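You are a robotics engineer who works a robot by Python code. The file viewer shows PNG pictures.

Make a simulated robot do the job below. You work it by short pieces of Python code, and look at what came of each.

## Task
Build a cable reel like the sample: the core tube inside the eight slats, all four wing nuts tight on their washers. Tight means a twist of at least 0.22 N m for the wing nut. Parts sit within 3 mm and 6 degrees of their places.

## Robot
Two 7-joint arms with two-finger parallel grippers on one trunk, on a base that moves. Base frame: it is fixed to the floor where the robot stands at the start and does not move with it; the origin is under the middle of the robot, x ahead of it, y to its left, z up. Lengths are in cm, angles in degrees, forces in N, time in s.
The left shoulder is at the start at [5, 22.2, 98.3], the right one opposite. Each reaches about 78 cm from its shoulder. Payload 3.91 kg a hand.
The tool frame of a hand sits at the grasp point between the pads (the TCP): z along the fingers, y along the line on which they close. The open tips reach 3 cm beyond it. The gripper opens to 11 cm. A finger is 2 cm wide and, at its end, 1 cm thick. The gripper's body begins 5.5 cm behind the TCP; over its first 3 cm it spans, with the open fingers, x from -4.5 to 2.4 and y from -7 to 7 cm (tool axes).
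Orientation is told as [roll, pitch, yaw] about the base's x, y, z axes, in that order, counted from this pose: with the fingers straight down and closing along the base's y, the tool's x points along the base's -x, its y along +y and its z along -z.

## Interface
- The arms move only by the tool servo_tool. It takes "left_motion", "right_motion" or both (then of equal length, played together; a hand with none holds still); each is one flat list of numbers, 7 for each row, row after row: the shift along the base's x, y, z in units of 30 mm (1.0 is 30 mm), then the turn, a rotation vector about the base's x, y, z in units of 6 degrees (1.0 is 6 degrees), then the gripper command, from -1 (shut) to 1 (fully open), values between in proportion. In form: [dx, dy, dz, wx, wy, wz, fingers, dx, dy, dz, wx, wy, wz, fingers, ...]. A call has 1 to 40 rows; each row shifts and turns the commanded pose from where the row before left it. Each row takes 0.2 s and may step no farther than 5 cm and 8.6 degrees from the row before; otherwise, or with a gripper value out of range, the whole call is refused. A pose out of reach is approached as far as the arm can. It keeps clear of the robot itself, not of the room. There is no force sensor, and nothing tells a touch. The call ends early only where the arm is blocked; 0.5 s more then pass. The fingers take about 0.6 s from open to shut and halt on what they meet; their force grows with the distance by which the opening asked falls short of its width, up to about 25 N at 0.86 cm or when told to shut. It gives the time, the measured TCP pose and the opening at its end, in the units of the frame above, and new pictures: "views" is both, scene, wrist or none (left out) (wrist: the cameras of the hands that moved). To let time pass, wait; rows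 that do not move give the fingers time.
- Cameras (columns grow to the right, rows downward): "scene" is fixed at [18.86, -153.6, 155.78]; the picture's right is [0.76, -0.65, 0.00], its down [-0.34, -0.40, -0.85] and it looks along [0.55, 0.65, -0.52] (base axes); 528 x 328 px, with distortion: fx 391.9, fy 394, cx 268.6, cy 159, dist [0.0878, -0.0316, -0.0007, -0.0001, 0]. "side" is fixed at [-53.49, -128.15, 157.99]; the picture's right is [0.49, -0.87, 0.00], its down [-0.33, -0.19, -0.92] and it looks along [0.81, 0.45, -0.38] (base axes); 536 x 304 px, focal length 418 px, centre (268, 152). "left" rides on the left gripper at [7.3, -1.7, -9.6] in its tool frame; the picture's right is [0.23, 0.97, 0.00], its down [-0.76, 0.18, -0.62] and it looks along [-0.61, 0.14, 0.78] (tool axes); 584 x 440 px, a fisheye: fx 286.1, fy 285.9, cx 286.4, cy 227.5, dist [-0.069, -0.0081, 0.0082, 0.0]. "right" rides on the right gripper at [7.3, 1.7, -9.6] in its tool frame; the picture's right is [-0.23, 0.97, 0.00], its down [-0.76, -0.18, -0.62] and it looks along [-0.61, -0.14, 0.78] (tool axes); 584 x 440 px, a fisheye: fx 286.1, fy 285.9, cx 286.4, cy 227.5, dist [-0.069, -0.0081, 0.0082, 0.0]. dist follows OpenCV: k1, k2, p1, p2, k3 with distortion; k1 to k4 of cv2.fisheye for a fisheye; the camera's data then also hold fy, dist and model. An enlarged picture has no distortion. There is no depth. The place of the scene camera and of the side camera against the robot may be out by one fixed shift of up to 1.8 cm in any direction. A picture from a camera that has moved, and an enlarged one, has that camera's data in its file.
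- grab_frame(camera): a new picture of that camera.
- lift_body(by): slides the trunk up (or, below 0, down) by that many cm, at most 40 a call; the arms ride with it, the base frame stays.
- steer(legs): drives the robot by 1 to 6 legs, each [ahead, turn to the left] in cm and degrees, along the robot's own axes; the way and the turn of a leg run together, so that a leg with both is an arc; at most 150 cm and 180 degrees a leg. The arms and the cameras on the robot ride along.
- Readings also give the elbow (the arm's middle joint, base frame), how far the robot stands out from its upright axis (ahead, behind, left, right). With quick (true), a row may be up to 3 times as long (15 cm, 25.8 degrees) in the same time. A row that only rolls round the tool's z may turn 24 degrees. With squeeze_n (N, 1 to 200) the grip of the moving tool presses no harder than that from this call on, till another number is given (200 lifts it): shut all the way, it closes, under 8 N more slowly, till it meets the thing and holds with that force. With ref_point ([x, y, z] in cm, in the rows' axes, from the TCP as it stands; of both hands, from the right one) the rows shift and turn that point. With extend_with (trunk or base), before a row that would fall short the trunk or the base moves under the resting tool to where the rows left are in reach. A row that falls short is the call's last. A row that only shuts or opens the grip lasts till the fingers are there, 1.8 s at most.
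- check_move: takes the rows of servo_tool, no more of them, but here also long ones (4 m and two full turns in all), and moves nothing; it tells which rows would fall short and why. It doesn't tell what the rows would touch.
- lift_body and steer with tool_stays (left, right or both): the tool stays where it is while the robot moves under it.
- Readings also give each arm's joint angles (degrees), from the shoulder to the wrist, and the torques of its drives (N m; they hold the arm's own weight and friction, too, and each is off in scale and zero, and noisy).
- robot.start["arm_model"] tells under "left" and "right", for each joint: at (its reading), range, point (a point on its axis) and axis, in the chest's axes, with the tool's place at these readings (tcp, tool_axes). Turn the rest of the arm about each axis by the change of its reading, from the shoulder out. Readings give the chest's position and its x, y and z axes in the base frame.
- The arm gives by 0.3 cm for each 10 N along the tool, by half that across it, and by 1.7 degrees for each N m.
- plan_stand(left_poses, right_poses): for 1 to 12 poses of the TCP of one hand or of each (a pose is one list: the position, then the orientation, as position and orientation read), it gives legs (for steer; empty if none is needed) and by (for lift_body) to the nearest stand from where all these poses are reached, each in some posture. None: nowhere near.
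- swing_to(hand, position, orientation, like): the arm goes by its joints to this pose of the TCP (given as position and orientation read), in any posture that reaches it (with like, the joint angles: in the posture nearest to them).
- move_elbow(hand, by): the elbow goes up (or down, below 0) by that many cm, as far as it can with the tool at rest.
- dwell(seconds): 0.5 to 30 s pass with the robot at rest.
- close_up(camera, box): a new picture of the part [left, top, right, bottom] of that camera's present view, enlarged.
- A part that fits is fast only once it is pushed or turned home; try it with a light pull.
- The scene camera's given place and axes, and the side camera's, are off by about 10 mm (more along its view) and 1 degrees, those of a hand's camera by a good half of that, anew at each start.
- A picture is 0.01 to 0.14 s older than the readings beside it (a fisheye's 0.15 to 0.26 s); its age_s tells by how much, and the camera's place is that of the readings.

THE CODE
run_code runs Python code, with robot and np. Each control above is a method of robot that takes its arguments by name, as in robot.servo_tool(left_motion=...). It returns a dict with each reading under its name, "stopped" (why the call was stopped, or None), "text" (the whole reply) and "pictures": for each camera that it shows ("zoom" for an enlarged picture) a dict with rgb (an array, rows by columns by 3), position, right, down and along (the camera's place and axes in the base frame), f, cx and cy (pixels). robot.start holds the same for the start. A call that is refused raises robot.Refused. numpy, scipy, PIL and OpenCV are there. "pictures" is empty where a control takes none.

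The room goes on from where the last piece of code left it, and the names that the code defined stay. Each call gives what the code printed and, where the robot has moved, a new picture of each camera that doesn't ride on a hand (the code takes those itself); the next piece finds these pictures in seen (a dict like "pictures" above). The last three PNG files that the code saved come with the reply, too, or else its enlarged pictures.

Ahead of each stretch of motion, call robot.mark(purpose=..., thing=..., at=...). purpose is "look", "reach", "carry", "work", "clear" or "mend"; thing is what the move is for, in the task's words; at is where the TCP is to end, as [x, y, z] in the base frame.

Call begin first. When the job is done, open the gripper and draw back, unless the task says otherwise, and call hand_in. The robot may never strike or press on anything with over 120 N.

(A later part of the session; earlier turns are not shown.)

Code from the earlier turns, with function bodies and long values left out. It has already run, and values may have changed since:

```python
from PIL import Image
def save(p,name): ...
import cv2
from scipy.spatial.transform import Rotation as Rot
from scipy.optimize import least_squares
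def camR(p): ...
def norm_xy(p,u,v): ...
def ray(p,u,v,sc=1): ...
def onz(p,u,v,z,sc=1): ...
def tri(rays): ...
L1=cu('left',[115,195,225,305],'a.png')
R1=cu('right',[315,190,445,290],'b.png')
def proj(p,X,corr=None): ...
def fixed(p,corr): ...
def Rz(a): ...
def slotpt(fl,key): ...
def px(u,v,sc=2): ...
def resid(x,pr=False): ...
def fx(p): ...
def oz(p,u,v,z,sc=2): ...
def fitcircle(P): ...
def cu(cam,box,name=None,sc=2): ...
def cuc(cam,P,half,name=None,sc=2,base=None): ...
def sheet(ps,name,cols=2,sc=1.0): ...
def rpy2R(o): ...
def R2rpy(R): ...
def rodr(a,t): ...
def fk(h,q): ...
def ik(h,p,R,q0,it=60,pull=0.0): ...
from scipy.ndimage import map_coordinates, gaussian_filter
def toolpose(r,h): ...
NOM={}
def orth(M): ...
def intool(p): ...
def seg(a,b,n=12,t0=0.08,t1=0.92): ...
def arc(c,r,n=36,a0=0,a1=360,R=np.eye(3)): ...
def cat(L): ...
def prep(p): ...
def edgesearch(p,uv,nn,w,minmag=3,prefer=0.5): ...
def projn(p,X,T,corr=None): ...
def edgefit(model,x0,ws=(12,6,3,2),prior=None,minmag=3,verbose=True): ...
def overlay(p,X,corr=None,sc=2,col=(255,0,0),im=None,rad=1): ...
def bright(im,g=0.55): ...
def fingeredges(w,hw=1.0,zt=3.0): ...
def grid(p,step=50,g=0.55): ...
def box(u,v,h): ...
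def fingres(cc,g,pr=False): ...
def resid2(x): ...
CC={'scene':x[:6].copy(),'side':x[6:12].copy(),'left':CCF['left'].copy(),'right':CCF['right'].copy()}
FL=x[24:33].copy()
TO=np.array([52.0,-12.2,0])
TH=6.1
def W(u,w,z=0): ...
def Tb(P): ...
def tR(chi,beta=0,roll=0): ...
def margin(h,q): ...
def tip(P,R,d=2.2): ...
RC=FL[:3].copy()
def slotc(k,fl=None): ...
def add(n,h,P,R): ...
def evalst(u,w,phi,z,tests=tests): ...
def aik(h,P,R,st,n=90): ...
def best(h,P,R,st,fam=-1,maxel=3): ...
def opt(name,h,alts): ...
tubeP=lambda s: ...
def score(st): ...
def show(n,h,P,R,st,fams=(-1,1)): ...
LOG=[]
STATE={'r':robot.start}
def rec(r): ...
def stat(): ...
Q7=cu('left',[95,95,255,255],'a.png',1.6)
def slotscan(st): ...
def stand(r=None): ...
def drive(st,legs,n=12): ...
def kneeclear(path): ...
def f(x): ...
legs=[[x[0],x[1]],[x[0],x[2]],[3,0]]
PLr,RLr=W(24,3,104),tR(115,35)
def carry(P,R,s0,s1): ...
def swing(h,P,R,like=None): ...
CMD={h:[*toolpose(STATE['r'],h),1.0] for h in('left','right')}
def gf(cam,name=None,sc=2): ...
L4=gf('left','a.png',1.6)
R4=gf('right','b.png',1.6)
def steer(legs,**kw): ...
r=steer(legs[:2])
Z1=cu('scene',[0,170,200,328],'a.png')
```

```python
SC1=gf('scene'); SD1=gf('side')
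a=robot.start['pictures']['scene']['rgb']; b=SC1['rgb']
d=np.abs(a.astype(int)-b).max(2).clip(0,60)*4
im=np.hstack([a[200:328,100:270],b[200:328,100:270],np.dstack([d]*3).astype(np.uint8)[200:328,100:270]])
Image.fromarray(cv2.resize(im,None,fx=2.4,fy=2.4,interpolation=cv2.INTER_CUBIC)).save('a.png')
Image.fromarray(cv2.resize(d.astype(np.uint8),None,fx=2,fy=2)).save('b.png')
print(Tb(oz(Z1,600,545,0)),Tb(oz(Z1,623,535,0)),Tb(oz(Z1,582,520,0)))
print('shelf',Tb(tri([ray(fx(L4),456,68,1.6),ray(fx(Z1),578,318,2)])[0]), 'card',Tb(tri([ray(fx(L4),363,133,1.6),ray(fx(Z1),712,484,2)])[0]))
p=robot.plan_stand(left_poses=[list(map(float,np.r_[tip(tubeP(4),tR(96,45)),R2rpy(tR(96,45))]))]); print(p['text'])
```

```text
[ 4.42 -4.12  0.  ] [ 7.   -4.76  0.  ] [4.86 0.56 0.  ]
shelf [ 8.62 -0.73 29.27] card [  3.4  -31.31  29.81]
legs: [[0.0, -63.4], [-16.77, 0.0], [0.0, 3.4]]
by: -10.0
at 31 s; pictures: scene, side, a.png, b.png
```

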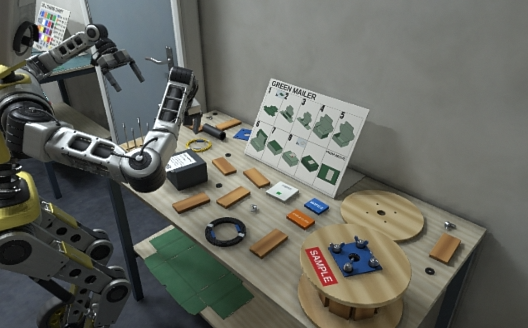

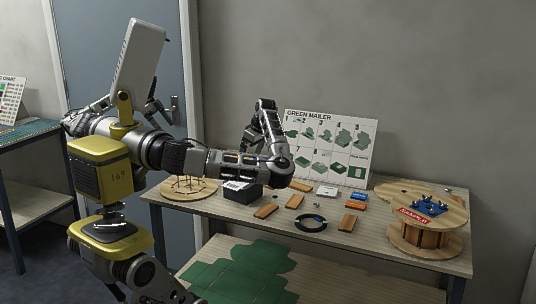

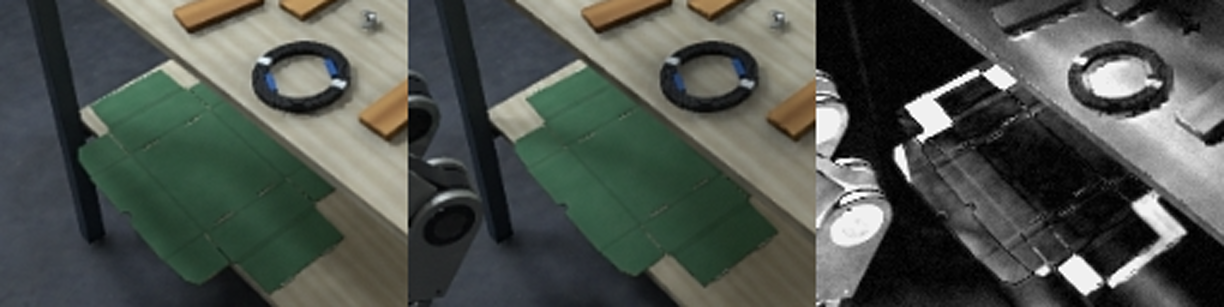

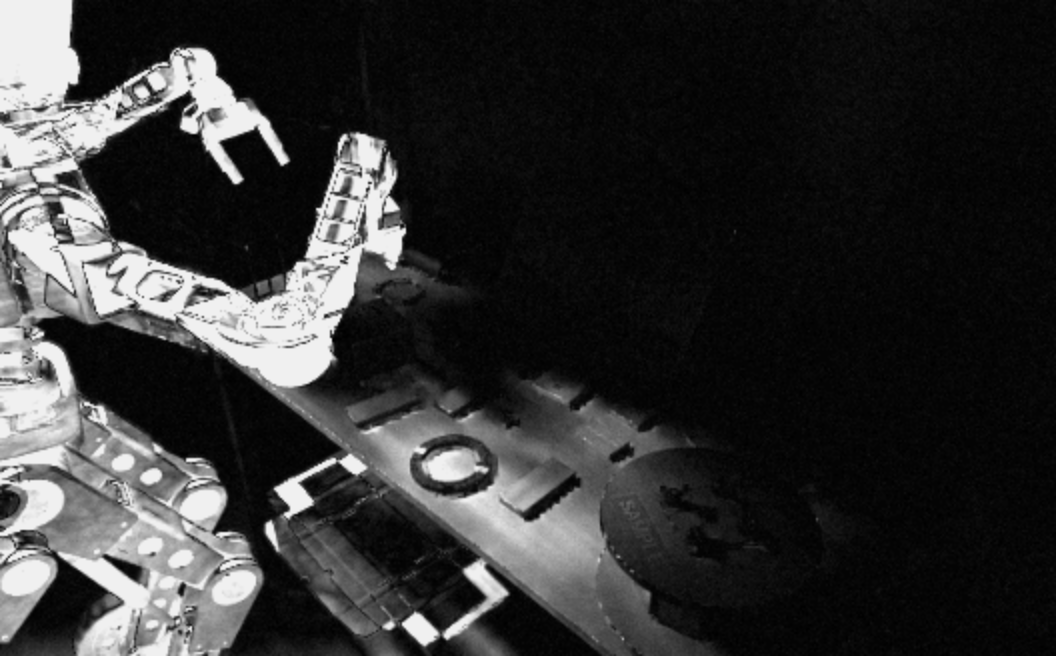

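```python
Z3=cu('scene',[115,222,275,322],'a.png')
Image.fromarray(cv2.resize(a[222:322,115:275],None,fx=6,fy=6,interpolation=cv2.INTER_CUBIC)).save('b.png')
Z4=cu('side',[160,225,310,304],'c.png')
```

```text
at 31 s; pictures: a.png, b.png, c.png
```

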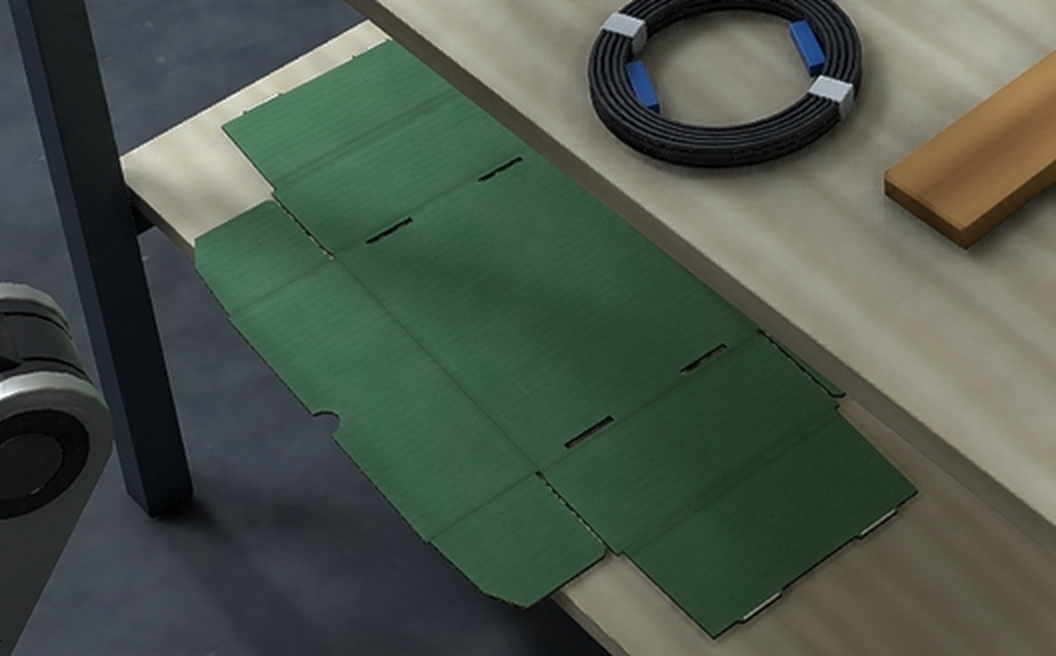

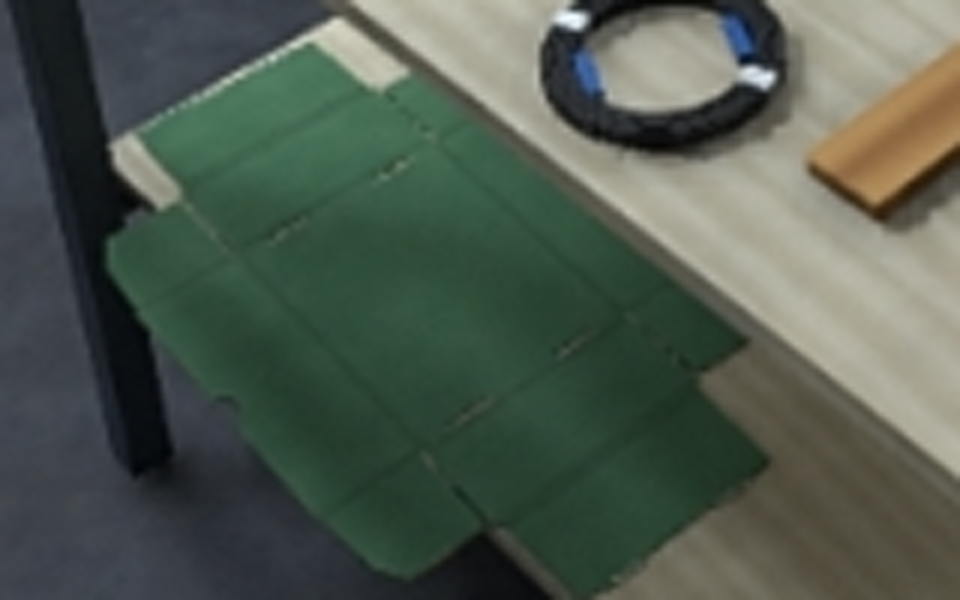

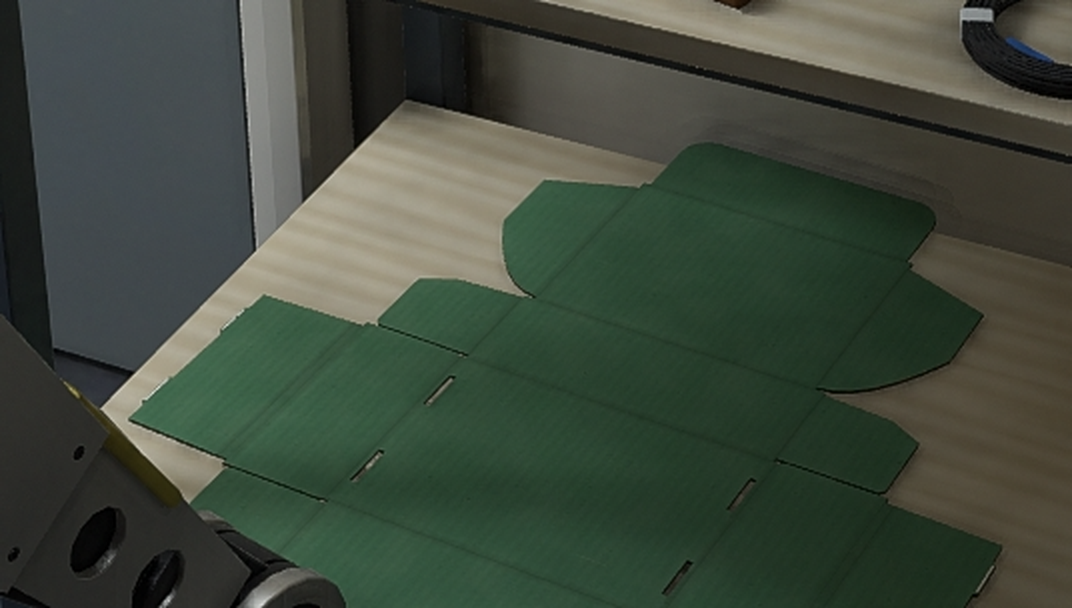

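```python
P0=dict(robot.start['pictures']['scene'],cam='scene')
zc=29.8
old=[(135,132),(767,460),(408,578),(230,402),(236,249),(424,450),(107,243)]
new=[(222,127),(917,491),(527,608),(330,418),(333,257),(537,470),(195,243)]
O=np.array([Tb(oz(P0,115+(u+.5)/6-.5,222+(v+.5)/6-.5,zc,1))[:2] for u,v in old]); N=np.array([Tb(oz(Z3,u,v,zc))[:2] for u,v in new])
print(np.c_[O,N,N-O])
def rigid2(O,N):
    a,b=O-O.mean(0),N-N.mean(0); th=np.arctan2((a[:,0]*b[:,1]-a[:,1]*b[:,0]).sum(),(a*b).sum()); R=Rz(np.degrees(th))[:2,:2]
    return np.degrees(th),lambda p:R@(np.array(p)-O.mean(0))+N.mean(0)
th,T_=rigid2(O,N); print(th)
for c in([19,-29],[30,-29],[33,-29],[60,-29]): print(c,T_(c)-c,np.linalg.norm(T_(c)-c))
print('near edge',[Tb(oz(Z3,u,v,zc))[:2] for u,v in[(195,243),(196,268),(230,320),(428,542),(487,597),(527,608)]],'shelf edge',Tb(oz(Z3,125,180,zc-.3)),Tb(oz(Z3,570,595,zc-.3)))
print('far',[Tb(oz(Z4,u,v,zc))[:2] for u,v in[(705,143),(930,205),(408,101)]])
```

```text
[[ 10.85  -1.    15.4   -3.43   4.55  -2.42]
 [ 23.04 -57.95  26.87 -60.56   3.83  -2.61]
 [  1.89 -48.32   5.78 -50.51   3.89  -2.19]
 [  1.78 -28.58   5.88 -30.8    4.1   -2.22]
 [  9.49 -16.95  13.69 -19.49   4.19  -2.54]
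 [  8.22 -41.15  12.19 -43.08   3.97  -1.93]
 [  3.58  -9.77   8.11 -11.89   4.53  -2.12]]
-0.8213658623853509
[19, -29] [ 4.15 -2.44] 4.818304900898001
[30, -29] [ 4.15 -2.6 ] 4.899179737623848
[33, -29] [ 4.15 -2.64] 4.9218827327516195
[60, -29] [ 4.15 -3.03] 5.1379077255851096
near edge [array([  8.11, -11.89]), array([  6.94, -13.92]), array([  6.01, -19.45]), array([  4.58, -42.72]), array([  4.66, -48.28]), array([  5.78, -50.51])] shelf edge [ 8.12 -2.97 29.5 ] [  8.14 -51.36  29.5 ]
far [array([ 60.57, -25.03]), array([ 59.83, -43.7 ]), array([56.54, -1.27])]
at 31 s; pictures: none, as the robot has not moved
```

```python
def rect(p,u0,u1,w0,w1,z,res=0.1):
    """top view in table frame: rows = u falling, cols = w falling"""
    us=np.arange(u1,u0,-res); ws=np.arange(w1,w0,-res); U,Wm=np.meshgrid(us,ws,indexing='ij')
    X=TO+np.c_[U.ravel(),Wm.ravel(),0*U.ravel()]@Rz(TH).T+[0,0,z]
    uv=proj(p,X,CC[p['cam']]).astype(np.float32)
    return cv2.remap(p['rgb'],uv[:,0].reshape(U.shape),uv[:,1].reshape(U.shape),cv2.INTER_CUBIC)
def green(im): im=im.astype(np.float32); return np.clip((im[...,1]-im[...,0])/(im.sum(2)+30)*10,0,1)
PS0=dict(robot.start['pictures']['side'],cam='side')
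def cardshift(p0,p1,u0,u1,w0,w1,sh=(4.1,-2.4)):
    A_=green(rect(p0,u0,u1,w0,w1,zc)); best_=None
    def f(x):
        us=np.arange(u1,u0,-0.3); ws=np.arange(w1,w0,-0.3); U,Wm=np.meshgrid(us,ws,indexing='ij'); Q=np.c_[U.ravel(),Wm.ravel()]
        Q2=(Q-[30,-29])@Rz(x[2])[:2,:2].T+[30,-29]+x[:2]; out=[]
        for p,q in((p0,Q),(p1,Q2)):
            uv=proj(p,TO+np.c_[q,0*q[:,0]]@Rz(TH).T+[0,0,zc],CC[p['cam']]); out.append(map_coordinates(gaussian_filter(np.minimum(green(p['rgb']),0.8),0.6),[uv[:,1],uv[:,0]],order=1))
        return out[0]-out[1]
    s=least_squares(f,[sh[0],sh[1],0],diff_step=None,x_scale=1,loss='soft_l1',f_scale=0.1); return s.x
x=cardshift(P0,SC1,-2,21,-62,1); print(x,np.hypot(*x[:2]))
x=cardshift(PS0,SD1,20,62,-58,0); print(x,np.hypot(*x[:2]))
sheet([rect(P0,-5,65,-70,5,zc,0.15),rect(SC1,-5,65,-70,5,zc,0.15),rect(PS0,-5,65,-70,5,zc,0.15),rect(SD1,-5,65,-70,5,zc,0.15)],'a.png')
```

```text
[ 4.26 -2.44 -0.99] 4.9091841899955515
[ 4.27 -2.36 -0.93] 4.881860394599434
at 31 s; pictures: a.png
```

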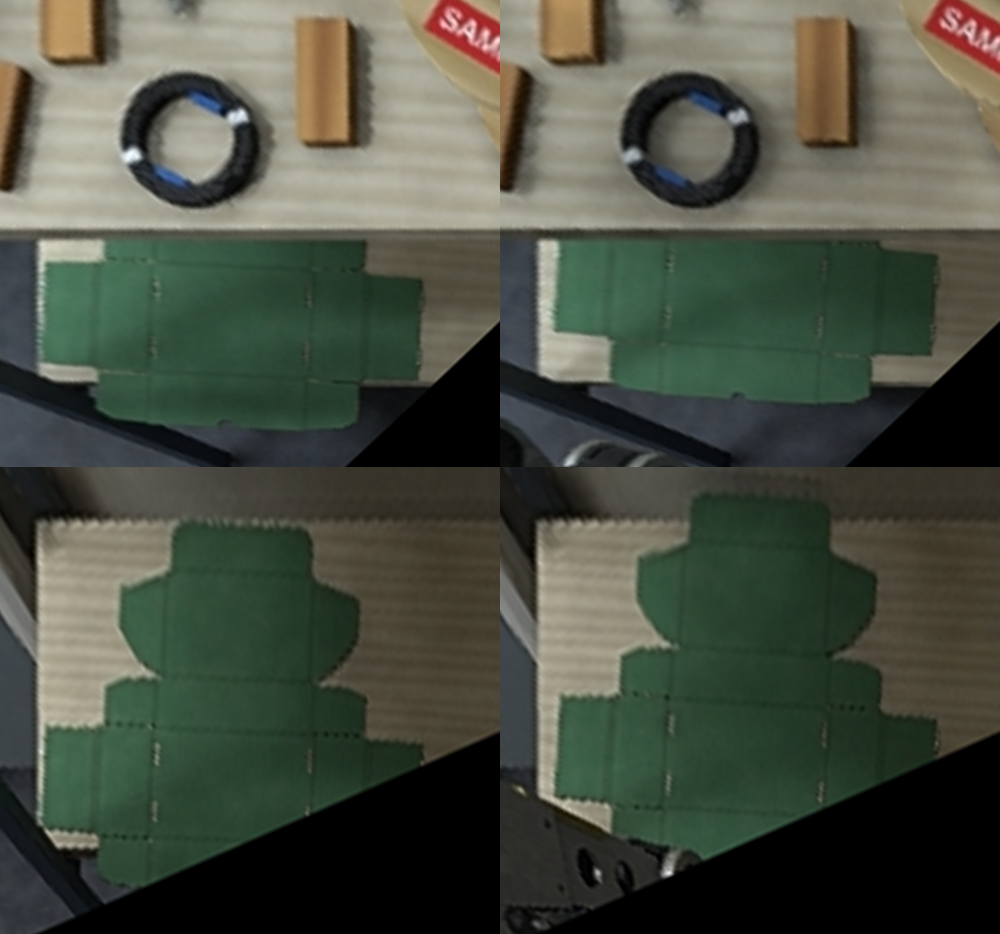

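```python
cur=Tb(stand()[:3])
def mg(h,P,R,st,fam=-1,maxel=5):
    o=best(h,tip(P,R),R,st,fam,maxel); return -1 if o is None else int(o[0])
for phi in(-13,-22,-28,-34,-40,-48):
    for z in(104,112):
        st=np.r_[W(cur[0],cur[1],z),phi+TH]
        print(phi,z,'tubeA',[mg('left',tubeP(4.2),tR(96,b),st) for b in(0,30,45)],'S1A',[mg('left',W(42.6,-4.2,80.5),tR(96,b),st) for b in(0,30,45)],
          'S2',[mg('left',W(50,-17.8,80.5),tR(183,b),st) for b in(20,35,45)],
          'place1',[mg('left',slotc(1)+[0,0,dz],tR(231,-45),st) for dz in(9,14)],'placeT',[mg('left',RC+[0,0,dz],tR(231,-45),st) for dz in(9,23)],
          'place7',[mg('left',slotc(7)+[0,0,9],tR(141,-a),st) for a in(45,30)],'Rvert',[mg('right',slotc(k)+[0,0,9.5],tR(c,0),st) for k,c in((0,276),(6,186),(5,231))],
          'plate',[mg('left',[108.3,-36.4,80.3],tR(122,b),st) for b in(0,15,30)],'W1',[mg('left',[109.9,-10,80.3],tR(180,b),st) for b in(0,15,30)])
```

```text
-13 104 tubeA [-1, 7, 15] S1A [26, 31, 25] S2 [-1, 30, 36] place1 [28, 25] placeT [34, 23] place7 [-1, -1] Rvert [16, 19, 17] plate [-1, -1, -1] W1 [-1, -1, -1]
-13 112 tubeA [-1, -1, -1] S1A [16, 19, -1] S2 [-1, 16, 31] place1 [34, 30] placeT [40, 29] place7 [5, 15] Rvert [17, 33, 32] plate [-1, -1, -1] W1 [-1, -1, -1]
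-22 104 tubeA [20, 41, 42] S1A [34, 42, 40] S2 [23, 50, 53] place1 [30, 26] placeT [31, 23] place7 [-1, 0] Rvert [3, 19, 20] plate [-1, -1, -1] W1 [-1, -1, 3]
-22 112 tubeA [9, 34, 32] S1A [41, 42, 34] S2 [-1, 43, 49] place1 [35, 32] placeT [33, 30] place7 [8, 16] Rvert [4, 23, 23] plate [-1, -1, -1] W1 [-1, -1, -1]
-28 104 tubeA [33, 47, 47] S1A [34, 43, 41] S2 [40, 51, 52] place1 [29, 26] placeT [26, 22] place7 [-1, 1] Rvert [-1, 15, 16] plate [-1, -1, -1] W1 [-1, -1, 31]
-28 112 tubeA [34, 46, 44] S1A [40, 48, 43] S2 [33, 54, 58] place1 [36, 32] placeT [28, 28] place7 [9, 18] Rvert [-1, 16, 16] plate [-1, -1, -1] W1 [-1, -1, 19]
-34 104 tubeA [33, 48, 47] S1A [33, 44, 41] S2 [45, 50, 51] place1 [30, 25] placeT [21, 22] place7 [-1, 2] Rvert [-1, 8, 10] plate [-1, -1, -1] W1 [-1, -1, 43]
-34 112 tubeA [39, 53, 51] S1A [41, 49, 44] S2 [46, 56, 57] place1 [33, 32] placeT [23, 23] place7 [10, 19] Rvert [-1, 9, 10] plate [-1, -1, -1] W1 [-1, -1, 35]
-40 104 tubeA [34, 48, 48] S1A [32, 45, 41] S2 [44, 49, 50] place1 [23, 19] placeT [17, 20] place7 [-1, 5] Rvert [-1, 1, 3] plate [-1, -1, 19] W1 [-1, 17, 51]
-40 112 tubeA [39, 53, 51] S1A [41, 49, 44] S2 [52, 56, 57] place1 [29, 26] placeT [19, 19] place7 [12, 20] Rvert [-1, 1, 4] plate [-1, -1, -1] W1 [-1, -1, 44]
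-48 104 tubeA [32, 49, 47] S1A [33, 32, 34] S2 [44, 48, 47] place1 [15, 11] placeT [13, 17] place7 [-1, 5] Rvert [-1, -1, -1] plate [-1, -1, 39] W1 [-1, 34, 58]
-48 112 tubeA [41, 55, 52] S1A [43, 41, 42] S2 [53, 56, 54] place1 [19, 15] placeT [15, 15] place7 [13, 18] Rvert [-1, -1, -1] plate [-1, -1, 30] W1 [-1, 26, 53]
at 31 s; pictures: none, as the robot has not moved
```

```python
def cub(cam,Xs,name=None,sc=2,pad=1.12,minhalf=20,base=None):
    """close-up that frames world points Xs"""
    p=base if base is not None else gf(cam)
    uv=proj(p,np.array(Xs,float),CC[cam]); H_,W_=p['rgb'].shape[:2]
    c=(uv.min(0)+uv.max(0))/2; hf=np.maximum((uv.max(0)-uv.min(0))/2*pad,minhalf)
    b=[max(0,c[0]-hf[0]),max(0,c[1]-hf[1]),min(W_,c[0]+hf[0]),min(H_,c[1]+hf[1])]
    q=cu(cam,b,name,sc); q['t']=STATE['r']['clock']; return q
def ring(c,r,n=16): return arc(c,r,n)[0]
VR5=cub('right',ring(FL[:3],12),'a.png')
L5=gf('left','b.png',1.6)
```

```text
at 31 s; pictures: a.png, b.png
```

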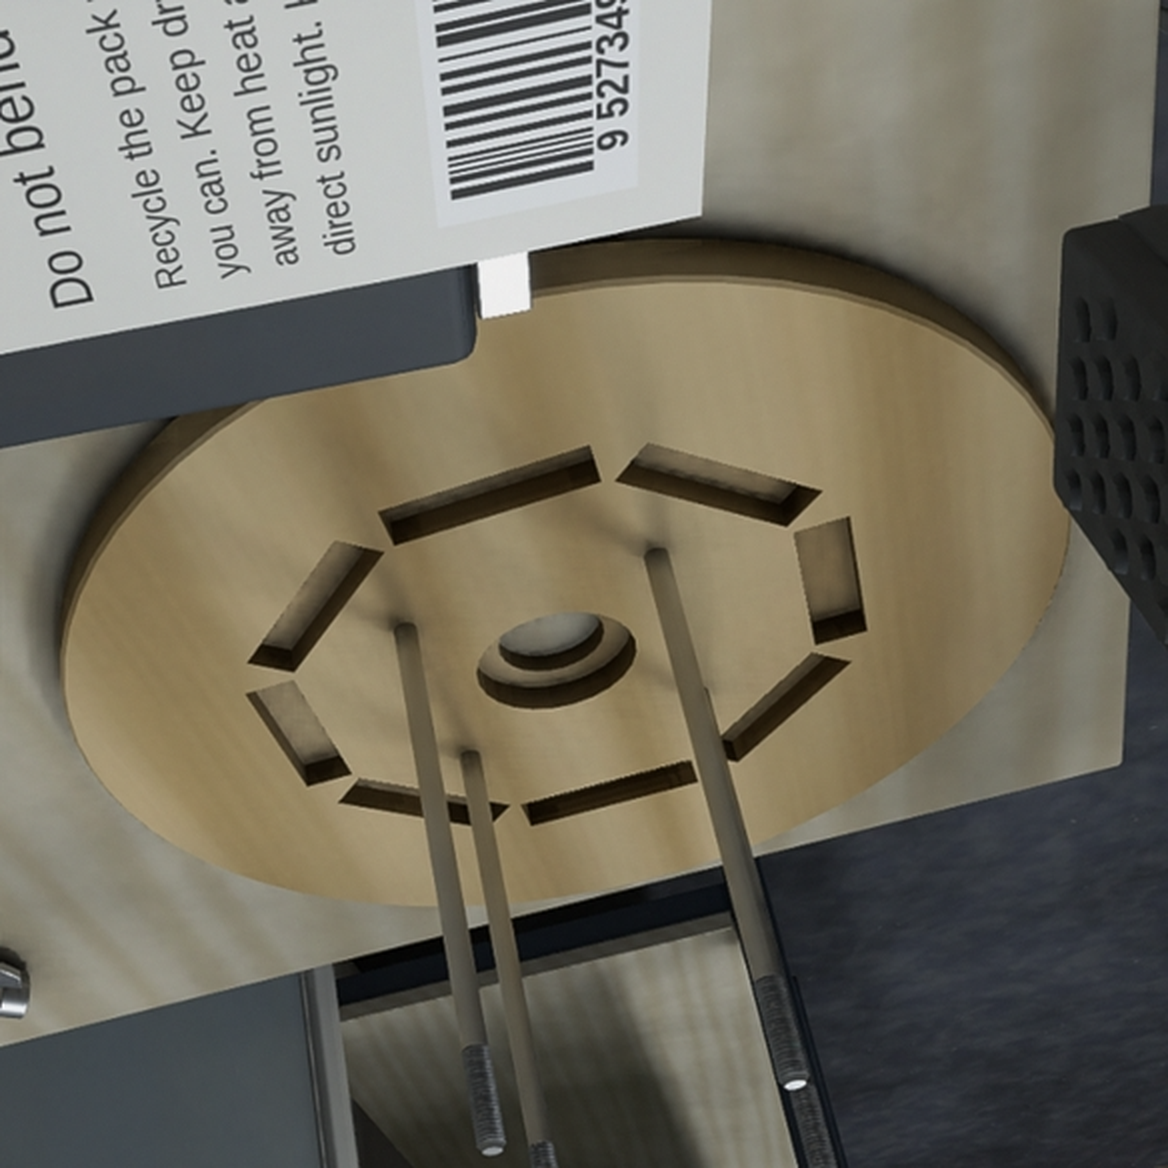

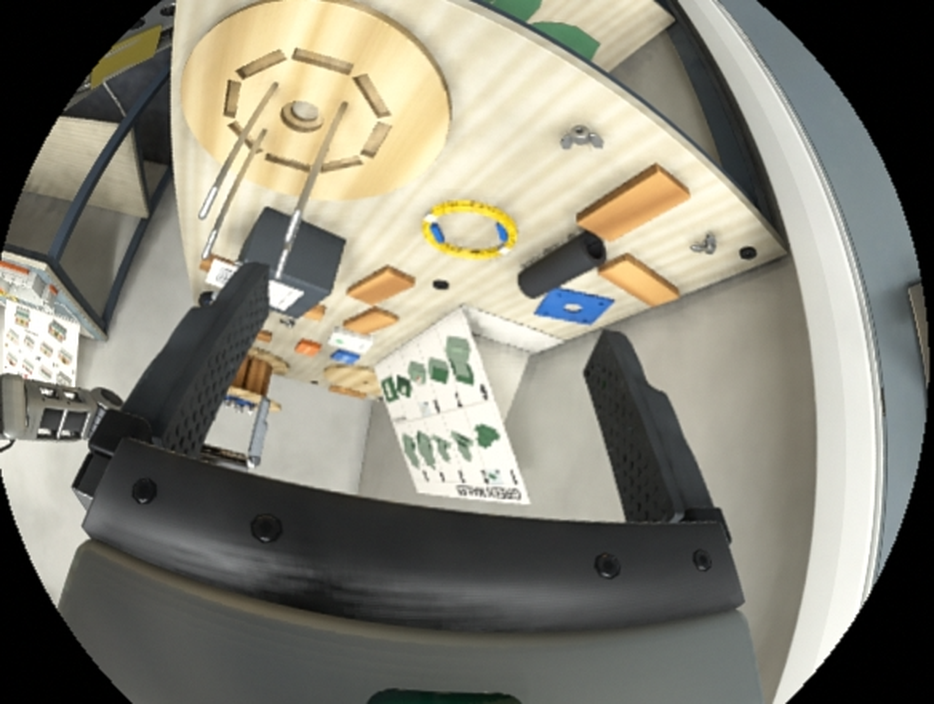

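```python
VL5=cub('left',ring(FL[:3],8.5)); VL5t=cub('left',[tubeP(7),tubeP(-7),W(42,-2,81),W(59,-17,81)])
DIM=dict(ai=6.0,ao=7.2,h=2.305,rr=1.92,R=11.9,rod=4.216,rodh=12.94)
def flange_edges(pose,d=DIM,slots=range(8),rim=True,recess=True,n=10):
    c=np.array(pose[:3]); L=[]
    for k in slots:
        Rk=Rz(pose[3]+45*k); P=[c+Rk@np.array([a,b,0]) for a,b in((d['ai'],-d['h']),(d['ai'],d['h']),(d['ao'],d['h']),(d['ao'],-d['h']))]
        L+=[seg(P[0],P[1],n),seg(P[2],P[3],n),seg(P[1],P[2],4,.25,.75),seg(P[3],P[0],4,.25,.75)]
    if recess: L.append(arc(c,d['rr'],30,R=Rz(pose[3])))
    if rim: L.append(arc(c,d['R'],60,R=Rz(pose[3])))
    return cat(L)
def compose(c1,c2):
    R1=Rot.from_rotvec(c1[3:]); return np.r_[c1[:3]+R1.apply(c2[:3]),(R1*Rot.from_rotvec(c2[3:])).as_rotvec()]
robot.mark(purpose='reach',thing='core tube',at=W(25,-5,104).tolist())
r=steer([[0,-10.5]]); stat()
VL6=cub('left',ring(FL[:3],8.5)); VR6=cub('right',ring(FL[:3],8.5)); L6=gf('left','b.png',1.6)
X,T=flange_edges(FL)
sheet([overlay(p,X,CC[p['cam']],1) for p in(VL5,VR5,VL6,VR6)],'a.png')
```

```text
stand [-23.75 -15.04 112.12] -23.3
left [76.42, -16.46, 104.06] [-0.2, -34.8, -78.2] w 10.98 q [ 46  70 -22 117 102 -86 -20] el [  9.  25. 106.]
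right [63.51, -61.18, 101.7] [0.2, -20.0, 76.4] w 11.01 q [  71   53  -50  108  100 -102  -39] el [-20. -66. 107.]
t 32.3 base [30.55, -29.37, -17.1] chest [29.98, -29.68, 112.12] out [48.5, 29.3, 57.1, 52.4]
at 32 s; pictures: scene, side, b.png, a.png
```

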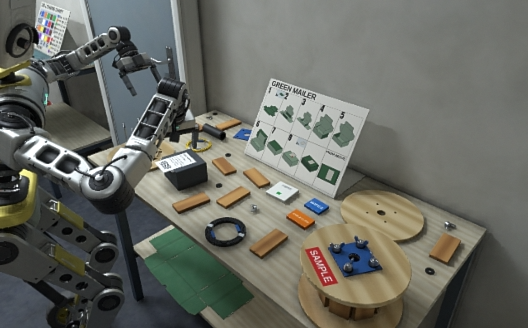

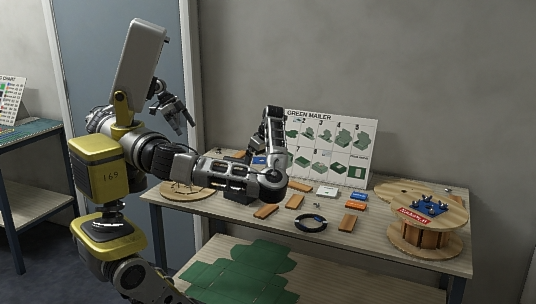

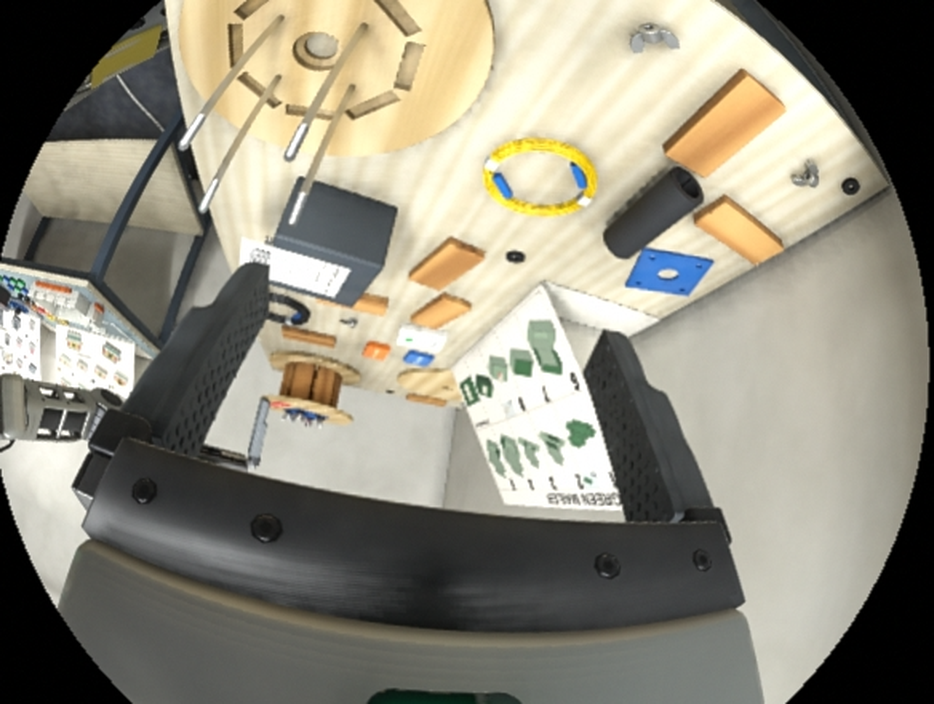

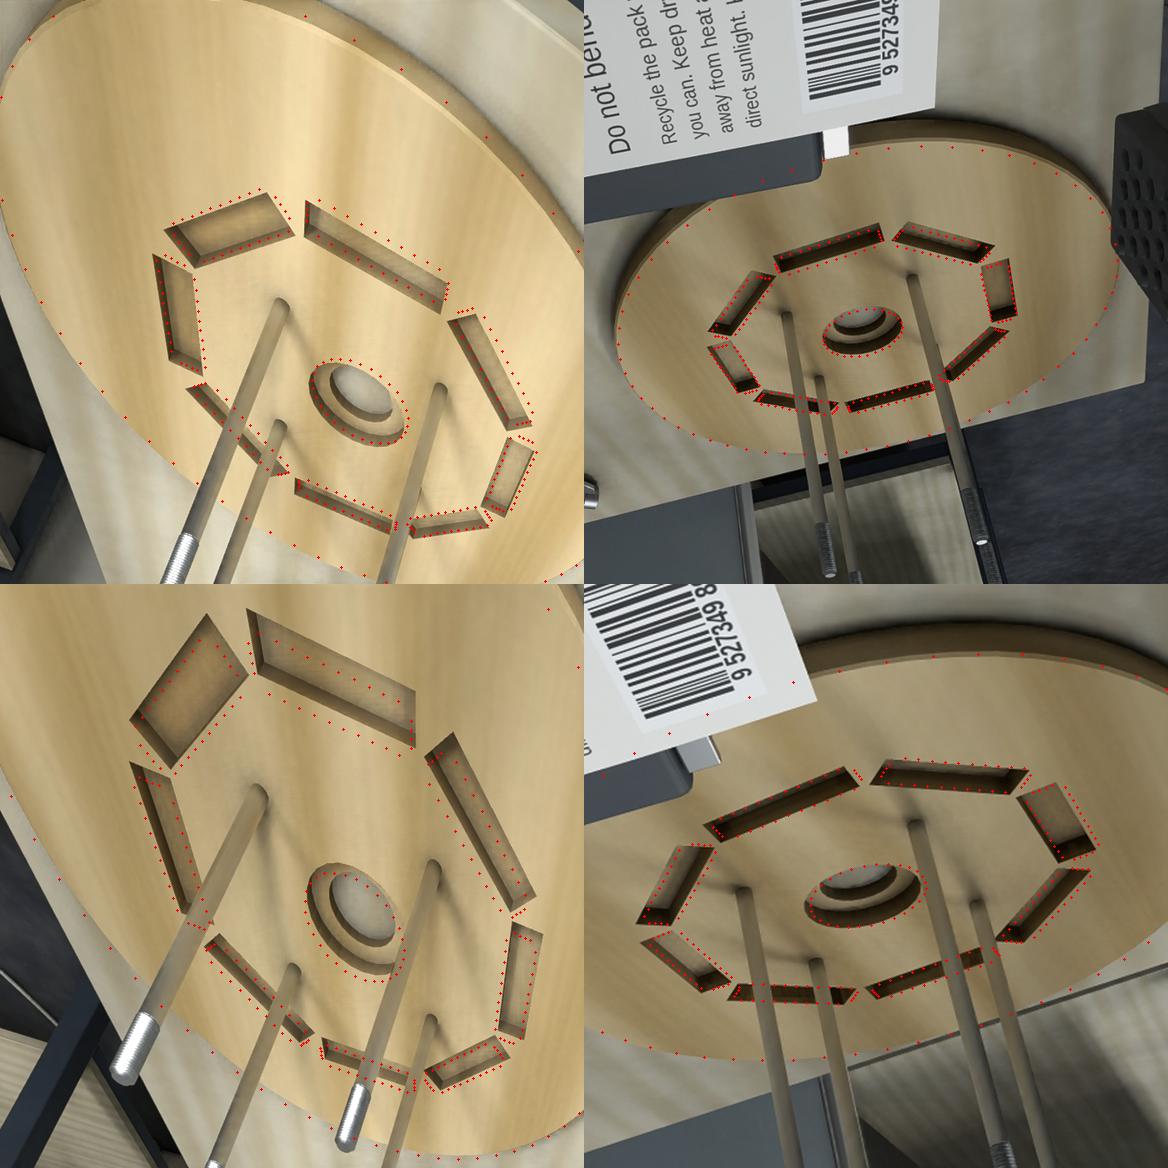

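```python
def seg(a,b,n=12,t0=0.08,t1=0.92,B=(0,0,0)):
    a=np.array(a,float); b=np.array(b,float); t=np.linspace(t0,t1,n)[:,None]
    return a+(b-a)*t,np.tile(np.r_[(b-a)/np.linalg.norm(b-a),B],(n,1))
def arc(c,r,n=36,a0=0,a1=360,R=np.eye(3),pol=0):
    t=np.radians(np.linspace(a0,a1,n,endpoint=(a1-a0)<360)); e=np.c_[np.cos(t),np.sin(t),0*t]@R.T
    return np.array(c)+r*e,np.c_[np.c_[-np.sin(t),np.cos(t),0*t]@R.T,pol*e]
def projn(p,X,T,corr=None):
    uv=proj(p,X,corr); d=proj(p,X+0.01*T[:,:3],corr)-uv; d/=np.maximum(np.linalg.norm(d,axis=1),1e-9)[:,None]
    nn=np.c_[-d[:,1],d[:,0]]; pol=np.sign(((proj(p,X+0.01*T[:,3:6],corr)-uv)*nn).sum(1))*(np.abs(T[:,3:6]).sum(1)>0)
    return uv,nn,pol
def edgesearch(p,uv,nn,pol,w,minmag=3,prefer=0.5):
    g=prep(p); s=np.arange(-w-1.5,w+1.51,0.5); tt=np.c_[-nn[:,1],nn[:,0]]; prof=0
    for o in(-2,-1,0,1,2):
        pts=uv[:,None,:]+s[None,:,None]*nn[:,None,:]+o*tt[:,None,:]
        prof=prof+np.stack([map_coordinates(g[:,:,c],[pts[...,1],pts[...,0]],order=1,mode='nearest') for c in range(3)],-1)/5
    df=prof[:,2:]-prof[:,:-2]; d=np.linalg.norm(df,axis=-1)/np.sqrt(3); s2=s[1:-1]
    d=np.where(pol[:,None]!=0,np.maximum(df.mean(-1)*pol[:,None],0),d)
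    loc=(d[:,1:-1]>=d[:,:-2])&(d[:,1:-1]>=d[:,2:])
    sc=d[:,1:-1]*loc*(1-prefer*(np.abs(s2[1:-1])/(w+1)))
    i=sc.argmax(1)+1; k=np.arange(len(uv)); a,b,c=d[k,i-1],d[k,i],d[k,i+1]
    off=s2[i]+0.5*np.clip(0.5*(a-c)/np.minimum(a-2*b+c,-1e-6),-1,1)
    H_,W_=g.shape[:2]; ok=(sc.max(1)>minmag)&(uv[:,0]>3)&(uv[:,0]<W_-4)&(uv[:,1]>3)&(uv[:,1]<H_-4)
    return uv+off[:,None]*nn,ok,b
def edgefit(model,x0,ws=(12,6,3,2),prior=None,minmag=2.5,verbose=True,wt=1.0):
    x=np.array(x0,float)
    for w in ws:
        M=model(x); obs=[]
        for p,X,T,corr in M:
            uv,nn,pol=projn(p,X,T,corr); e,ok,mag=edgesearch(p,uv,nn,pol,w,minmag)
            if T.shape[1]>6: ok&=T[:,6]>0
            obs.append((e,nn,ok))
        def f(x): return [(((proj(p,X,corr)-e)*nn).sum(1))[ok] for (p,X,T,corr),(e,nn,ok) in zip(model(x),obs)]
        s=max(0.6,w/4)
        def ff(x):
            r=np.concatenate(f(x))/s; r=np.sign(r)*np.sqrt(np.log1p(r*r))*wt
            return np.r_[r,prior(x)] if prior else r
        sol=least_squares(ff,x,x_scale='jac',max_nfev=15); x=sol.x
    rs=f(x)
    try: sd=np.sqrt(np.diag(np.linalg.inv(sol.jac.T@sol.jac)))
    except Exception: sd=x*0
    if verbose: print('edges',['%d/%d/%d m%.2f'%((np.abs(r)<1).sum(),len(r),len(m[1]),np.median(np.abs(r)) if len(r) else 0) for r,m in zip(rs,M)])
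    return x,sd,obs
def flange_edges(pose,d=DIM,slots=range(8),rim=False,recess=True,n=10):
    c=np.array(pose[:3]); L=[]
    for k in slots:
        Rk=Rz(pose[3]+45*k); P=[c+Rk@np.array([a,b,0]) for a,b in((d['ai'],-d['h']),(d['ai'],d['h']),(d['ao'],d['h']),(d['ao'],-d['h']))]
        L+=[seg(P[0],P[1],n,B=-Rk[:,0]),seg(P[2],P[3],n,B=Rk[:,0]),seg(P[1],P[2],4,.25,.75,B=Rk[:,1]),seg(P[3],P[0],4,.25,.75,B=-Rk[:,1])]
    if recess: L.append(arc(c,d['rr'],30,R=Rz(pose[3]),pol=1))
    if rim: L.append(arc(c,d['R'],60,R=Rz(pose[3])))
    return cat(L)
def D6(v): return np.r_[v[:3],np.radians(v[3:6])]
def locate(p,pose,ws=(16,8,4,2),extra=None,**kw):
    """camera perturbation of one view against a fixed flange"""
    X,T=flange_edges(pose,**kw)
    if extra is not None: X,T=cat([(X,T),extra])
    x,sd,_=edgefit(lambda x:[(p,X,T,compose(CC[p['cam']],D6(x)))],np.zeros(6),ws,prior=lambda x:np.r_[x[:3]/0.5,x[3:]/0.4])
    return x
VIEWS=[L1,R1,Q7,VL5,VR5,VL6,VR6]
pv=[locate(p,FL,ws=(24,12,6,3,2) if p is VL6 else (10,5,3,2)) for p in VIEWS]
for v in pv: print(v)
def model(x):
    d=dict(DIM,ai=x[4],ao=x[5],h=x[6],rr=x[7]); X,T=flange_edges(x[:4],d)
    return [(p,X,T,compose(CC[p['cam']],D6(x[8+6*i:14+6*i]))) for i,p in enumerate(VIEWS)]
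x0=np.r_[FL[:4],6.0,7.2,2.305,1.92,np.concatenate(pv)]
x,sd,_=edgefit(model,x0,(2,2),prior=lambda x:(x[8:].reshape(-1,6)/[.1,.1,.1,.15,.15,.15]).ravel())
np.set_printoptions(precision=3); print(x[:8],sd[:8]); print(x[8:].reshape(-1,6))
XB=x.copy()
sheet([overlay(p,X,c,1) for p,X,T,c in model(x)[3:]],'a.png')
```

```text
edges ['153/156/254 m0.21']
edges ['239/239/254 m0.22']
edges ['170/175/254 m0.11']
edges ['212/246/254 m0.25']
edges ['245/245/254 m0.18']
edges ['189/232/254 m0.30']
edges ['225/241/254 m0.24']
[-0.1   0.09 -0.11  0.01 -0.19 -0.16]
[ 0.09 -0.22 -0.01  0.1   0.06  0.04]
[-0.01  0.09 -0.1   0.08 -0.18 -0.1 ]
[ 0.04 -0.2  -0.32 -0.15  0.57 -0.34]
[-0.38  0.22  0.44  0.12  0.6  -0.2 ]
[-0.14  0.04  0.42  0.07 -0.22 -0.06]
[ 0.19 -0.22 -0.01 -0.18 -0.    0.19]
edges ['150/156/254 m0.07', '240/240/254 m0.05', '170/174/254 m0.09', '245/246/254 m0.06', '244/245/254 m0.10', '231/233/254 m0.09', '242/242/254 m0.08']
[ 67.124 -25.385  81.049   6.048   5.975   7.222   2.321   1.93 ] [0.046 0.043 0.056 0.048 0.006 0.008 0.003 0.003]
[[-0.103  0.078 -0.051 -0.084 -0.237 -0.076]
 [ 0.075 -0.151 -0.068  0.159  0.02   0.113]
 [-0.049  0.029 -0.047 -0.044 -0.214 -0.018]
 [ 0.121 -0.075 -0.29  -0.087  0.457 -0.258]
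 [-0.256  0.182  0.306  0.081  0.35  -0.134]
 [-0.084  0.115  0.415  0.024 -0.306  0.029]
 [ 0.192 -0.199 -0.158 -0.144 -0.105  0.245]]
at 32 s; pictures: a.png
```

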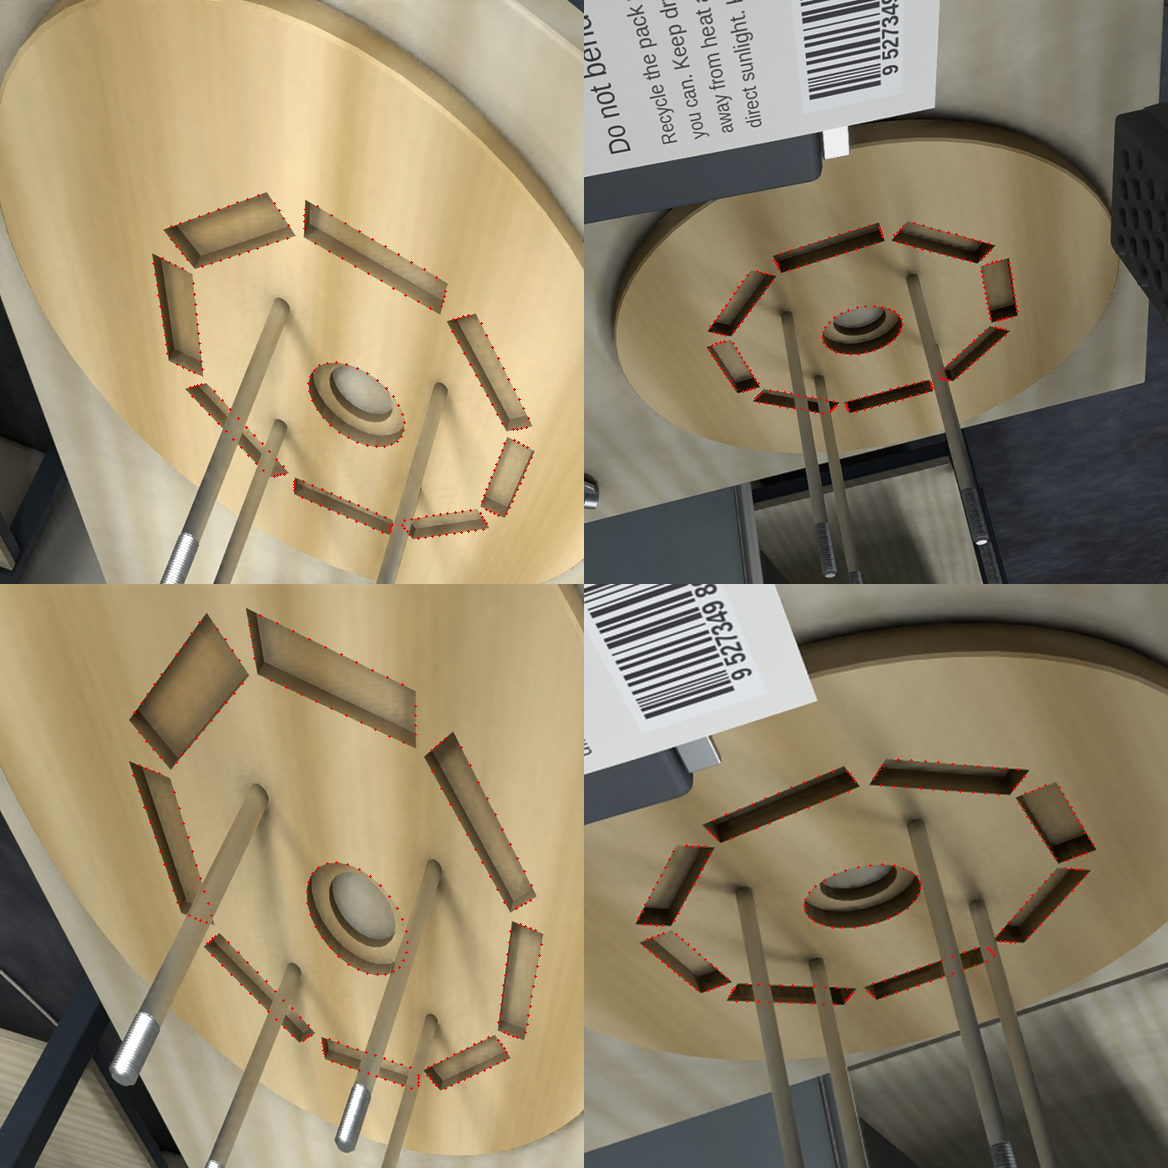

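```python
LOG0=[robot.start]+LOG
print([l['clock'] for l in LOG0])
RD=[LOG0[0],LOG0[0],LOG0[1],LOG0[4],LOG0[4],LOG0[5],LOG0[5]]
def cam2tool(p,corr):
    """true camera -> implied tool pose"""
    q=fixed(p,corr); h=p['cam']; t,Rn=NOM[h]; c=CC[h]
    Rc=Rot.from_rotvec(c[3:]).as_matrix().T@Rn; tc=t+Rn.T@c[:3]
    R=orth(camR(q)).T@Rc; return q['position']-R@tc,R
def fkpose(r,h):
    p,R,_,_=fk(h,np.array(r[h+'_joint angles'])); A_=orth(np.array(r['chest axes'])); return A_@p+r['chest position'],A_@R
def dpose(a,b): return np.r_[a[0]-b[0],np.degrees(Rot.from_matrix(a[1]@b[1].T).as_rotvec())]
np.set_printoptions(precision=2)
for (p,X,T,c),r_ in zip(model(XB),RD):
    h=p['cam']; tr=cam2tool(p,c)
    print(h,'pic',dpose(cam2tool(p,CC[h]),tr),'tcp',dpose(toolpose(r_,h),tr),'fk',dpose(fkpose(r_,h),tr))
```

```text
[0.0, 2.3, 7.3, 12.7, 31.1, 32.3]
left pic [-0.08  0.14 -0.1   0.21  0.13  0.09] tcp [-0.06 -0.03  0.12  0.03 -0.02  0.18] fk [-0.1   0.08 -0.04  0.03 -0.04  0.16]
right pic [ 0.16 -0.12  0.06 -0.12 -0.14  0.07] tcp [-0.02  0.01  0.03 -0.07 -0.05  0.1 ] fk [-0.1   0.09 -0.01 -0.11 -0.11  0.03]
left pic [-0.02  0.09 -0.06  0.16  0.08  0.12] tcp [-0.15 -0.11  0.08  0.08 -0.02  0.27] fk [ 0.05 -0.02  0.14  0.12  0.06  0.25]
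left pic [-0.03 -0.36 -0.01  0.08 -0.08 -0.52] tcp [-0.06 -0.32  0.01 -0.2  -0.09 -0.49] fk [-6.28  9.03  0.13 -0.08 -0.05 13.  ]
right pic [-0.27 -0.28  0.04  0.03 -0.08 -0.37] tcp [-0.36 -0.16  0.01  0.05  0.1  -0.37] fk [ 4.25  9.45  0.11 -0.    0.11 12.97]
left pic [-0.03  0.45 -0.    0.04 -0.05  0.3 ] tcp [-0.09  0.28  0.06  0.04  0.03  0.45] fk [-15.72  24.21   0.12  -0.05   0.01  34.86]
right pic [ 0.26  0.12  0.05 -0.18 -0.08  0.23] tcp [ 0.12  0.26 -0.02 -0.    0.03  0.12] fk [12.02 24.77  0.16  0.07 -0.05 34.61]
at 32 s; pictures: none, as the robot has not moved
```

```python
def fkpose(r,h):
    p,R,_,_=fk(h,np.array(r[h+'_joint angles'])); A_=orth(np.array(r['chest axes'])).T; return A_@p+r['chest position'],A_@R
def meanpose(L,w=None):
    w=np.ones(len(L)) if w is None else np.array(w,float)
    return sum(a[0]*k for a,k in zip(L,w))/w.sum(),orth(sum(a[1]*k for a,k in zip(L,w)))
def camof(h,tp):
    t,Rn=NOM[h]; c=CC[h]; Rc=Rot.from_rotvec(c[3:]).as_matrix().T@Rn; tc=t+Rn.T@c[:3]
    return tp[0]+tp[1]@tc,Rc@tp[1].T
def setcam(p,tp):
    q=dict(p); q['position'],R=camof(p['cam'],tp); q['right'],q['down'],q['along']=R; q['tool']=tp; return q
def fin(p,r=None):
    """picture with its best camera pose baked in"""
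    if p['cam'] in('scene','side'): return fixed(p,CC[p['cam']])
    r=r or STATE['r']; h=p['cam']
    return setcam(p,meanpose([cam2tool(p,CC[h]),toolpose(r,h),fkpose(r,h)]))
VF=[fin(p,r_) for p,r_ in zip(VIEWS,RD)]; SI=[0,0,0,1,1,2,2]; SC_=[np.zeros(3),np.array([30,-29.7,0]),np.array([30,-29.7,0])]
def standfix(pose,s,c):
    return np.r_[Rz(s[2])@(np.array(pose[:3])-c)+c+[s[0],s[1],0],pose[3]+s[2]]
def model(x):
    d=dict(DIM,ai=x[4],ao=x[5],h=x[6],rr=x[7]); E_=[flange_edges(x[:4],d)]+[flange_edges(standfix(x[:4],x[8+3*j:11+3*j],SC_[j+1]),d) for j in range(2)]
    return [(p,*E_[SI[i]],D6(x[14+6*i:20+6*i])) for i,p in enumerate(VF)]
x0=np.r_[XB[:8],0,0,-0.4,0,0,0.3,np.zeros(42)]
x,sd,_=edgefit(model,x0,(10,5,2,2),prior=lambda x:np.r_[x[8:14]/[.3,.3,.5,.3,.3,.5],(x[14:].reshape(-1,6)/[.07,.07,.07,.1,.1,.1]).ravel()])
np.set_printoptions(precision=3); print(x[:14],sd[:14]); print(x[14:].reshape(-1,6))
DIM.update(ai=x[4],ao=x[5],h=x[6],rr=x[7]); FLW=x[:4].copy(); FLN=standfix(x[:4],x[11:14],SC_[2]); print(FLN)
VB=[(fixed(p,c),standfix(x[:4],x[8+3*(SI[i]-1):11+3*(SI[i]-1)],SC_[SI[i]]) if SI[i] else x[:4]) for i,(p,X,T,c) in enumerate(model(x))]
def circfit(c0,r0,views,ws=(6,3,2),pol=0,side=None,fixz=False):
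    def m(y):
        out=[]
        for p,fl in views:
            X,T=arc(fl[:3]+[0,0,y[0]],y[1],72,pol=pol)
            if side:
                e=X-fl[:3]; v=p['position']-X; k=((e[:,:2]*v[:,:2]).sum(1)*side>0.3*np.linalg.norm(e[:,:2],axis=1)*np.linalg.norm(v[:,:2],axis=1)); T=np.c_[T,k]
            out.append((p,X,T,None))
        return out
    return edgefit(m,[c0,r0],ws,prior=(lambda y:[(y[0]-c0)/0.001]) if fixz else None)[:2]
print('rim far',circfit(-0.08,11.9,VB[1:],side=-1))
print('bore top',circfit(-0.55,1.29,VB[3:],ws=(3,2),pol=1,side=-1))
print('recess floor',circfit(-0.55,1.93,VB[3:],ws=(3,2),pol=-1,side=-1))
im=[]
for p,fl in VB[3:]:
    im.append(overlay(p,np.r_[ring(fl[:3]+[0,0,-0.55],1.29,24),ring(fl[:3]+[0,0,-1.15],1.29,24),ring(fl[:3]+[0,0,-1.15],11.9,90),ring(fl[:3]+[0,0,-0.08],11.9,90)],None,1))
sheet(im,'a.png')
```

```text
edges ['151/156/254 m0.07', '240/240/254 m0.05', '170/174/254 m0.09', '245/246/254 m0.06', '244/245/254 m0.09', '231/233/254 m0.08', '242/242/254 m0.08']
[ 67.088 -25.268  81.106   6.189   5.972   7.218   2.319   1.929  -0.204   0.022  -0.654   0.012   0.023   0.194] [0.067 0.066 0.045 0.066 0.006 0.007 0.003 0.003 0.085 0.085 0.09  0.084 0.085 0.088]
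[[-0.04   0.026 -0.026 -0.008 -0.077 -0.051]
 [ 0.051 -0.018 -0.007  0.08   0.071  0.005]
 [-0.008 -0.002 -0.03  -0.001 -0.09  -0.001]
 [ 0.021 -0.004 -0.023  0.066  0.012 -0.024]
 [-0.016 -0.027 -0.017  0.051  0.028  0.025]
 [-0.002  0.004  0.037  0.036 -0.067  0.01 ]
 [ 0.023 -0.014  0.039 -0.035  0.108 -0.036]]
[ 67.085 -25.119  81.106   6.383]
edges ['12/14/72 m0.19', '16/16/72 m0.22', '19/21/72 m0.13', '24/27/72 m0.08', '28/28/72 m0.13', '15/18/72 m0.07']
rim far (array([-0.   , 11.887]), array([0.011, 0.013]))
edges ['30/30/72 m0.05', '29/29/72 m0.07', '30/30/72 m0.07', '30/30/72 m0.04']
bore top (array([-0.706,  1.286]), array([0.008, 0.007]))
edges ['30/30/72 m0.09', '30/30/72 m0.09', '28/28/72 m0.06', '30/30/72 m0.08']
recess floor (array([-0.695,  1.937]), array([0.009, 0.008]))
at 32 s; pictures: a.png
```

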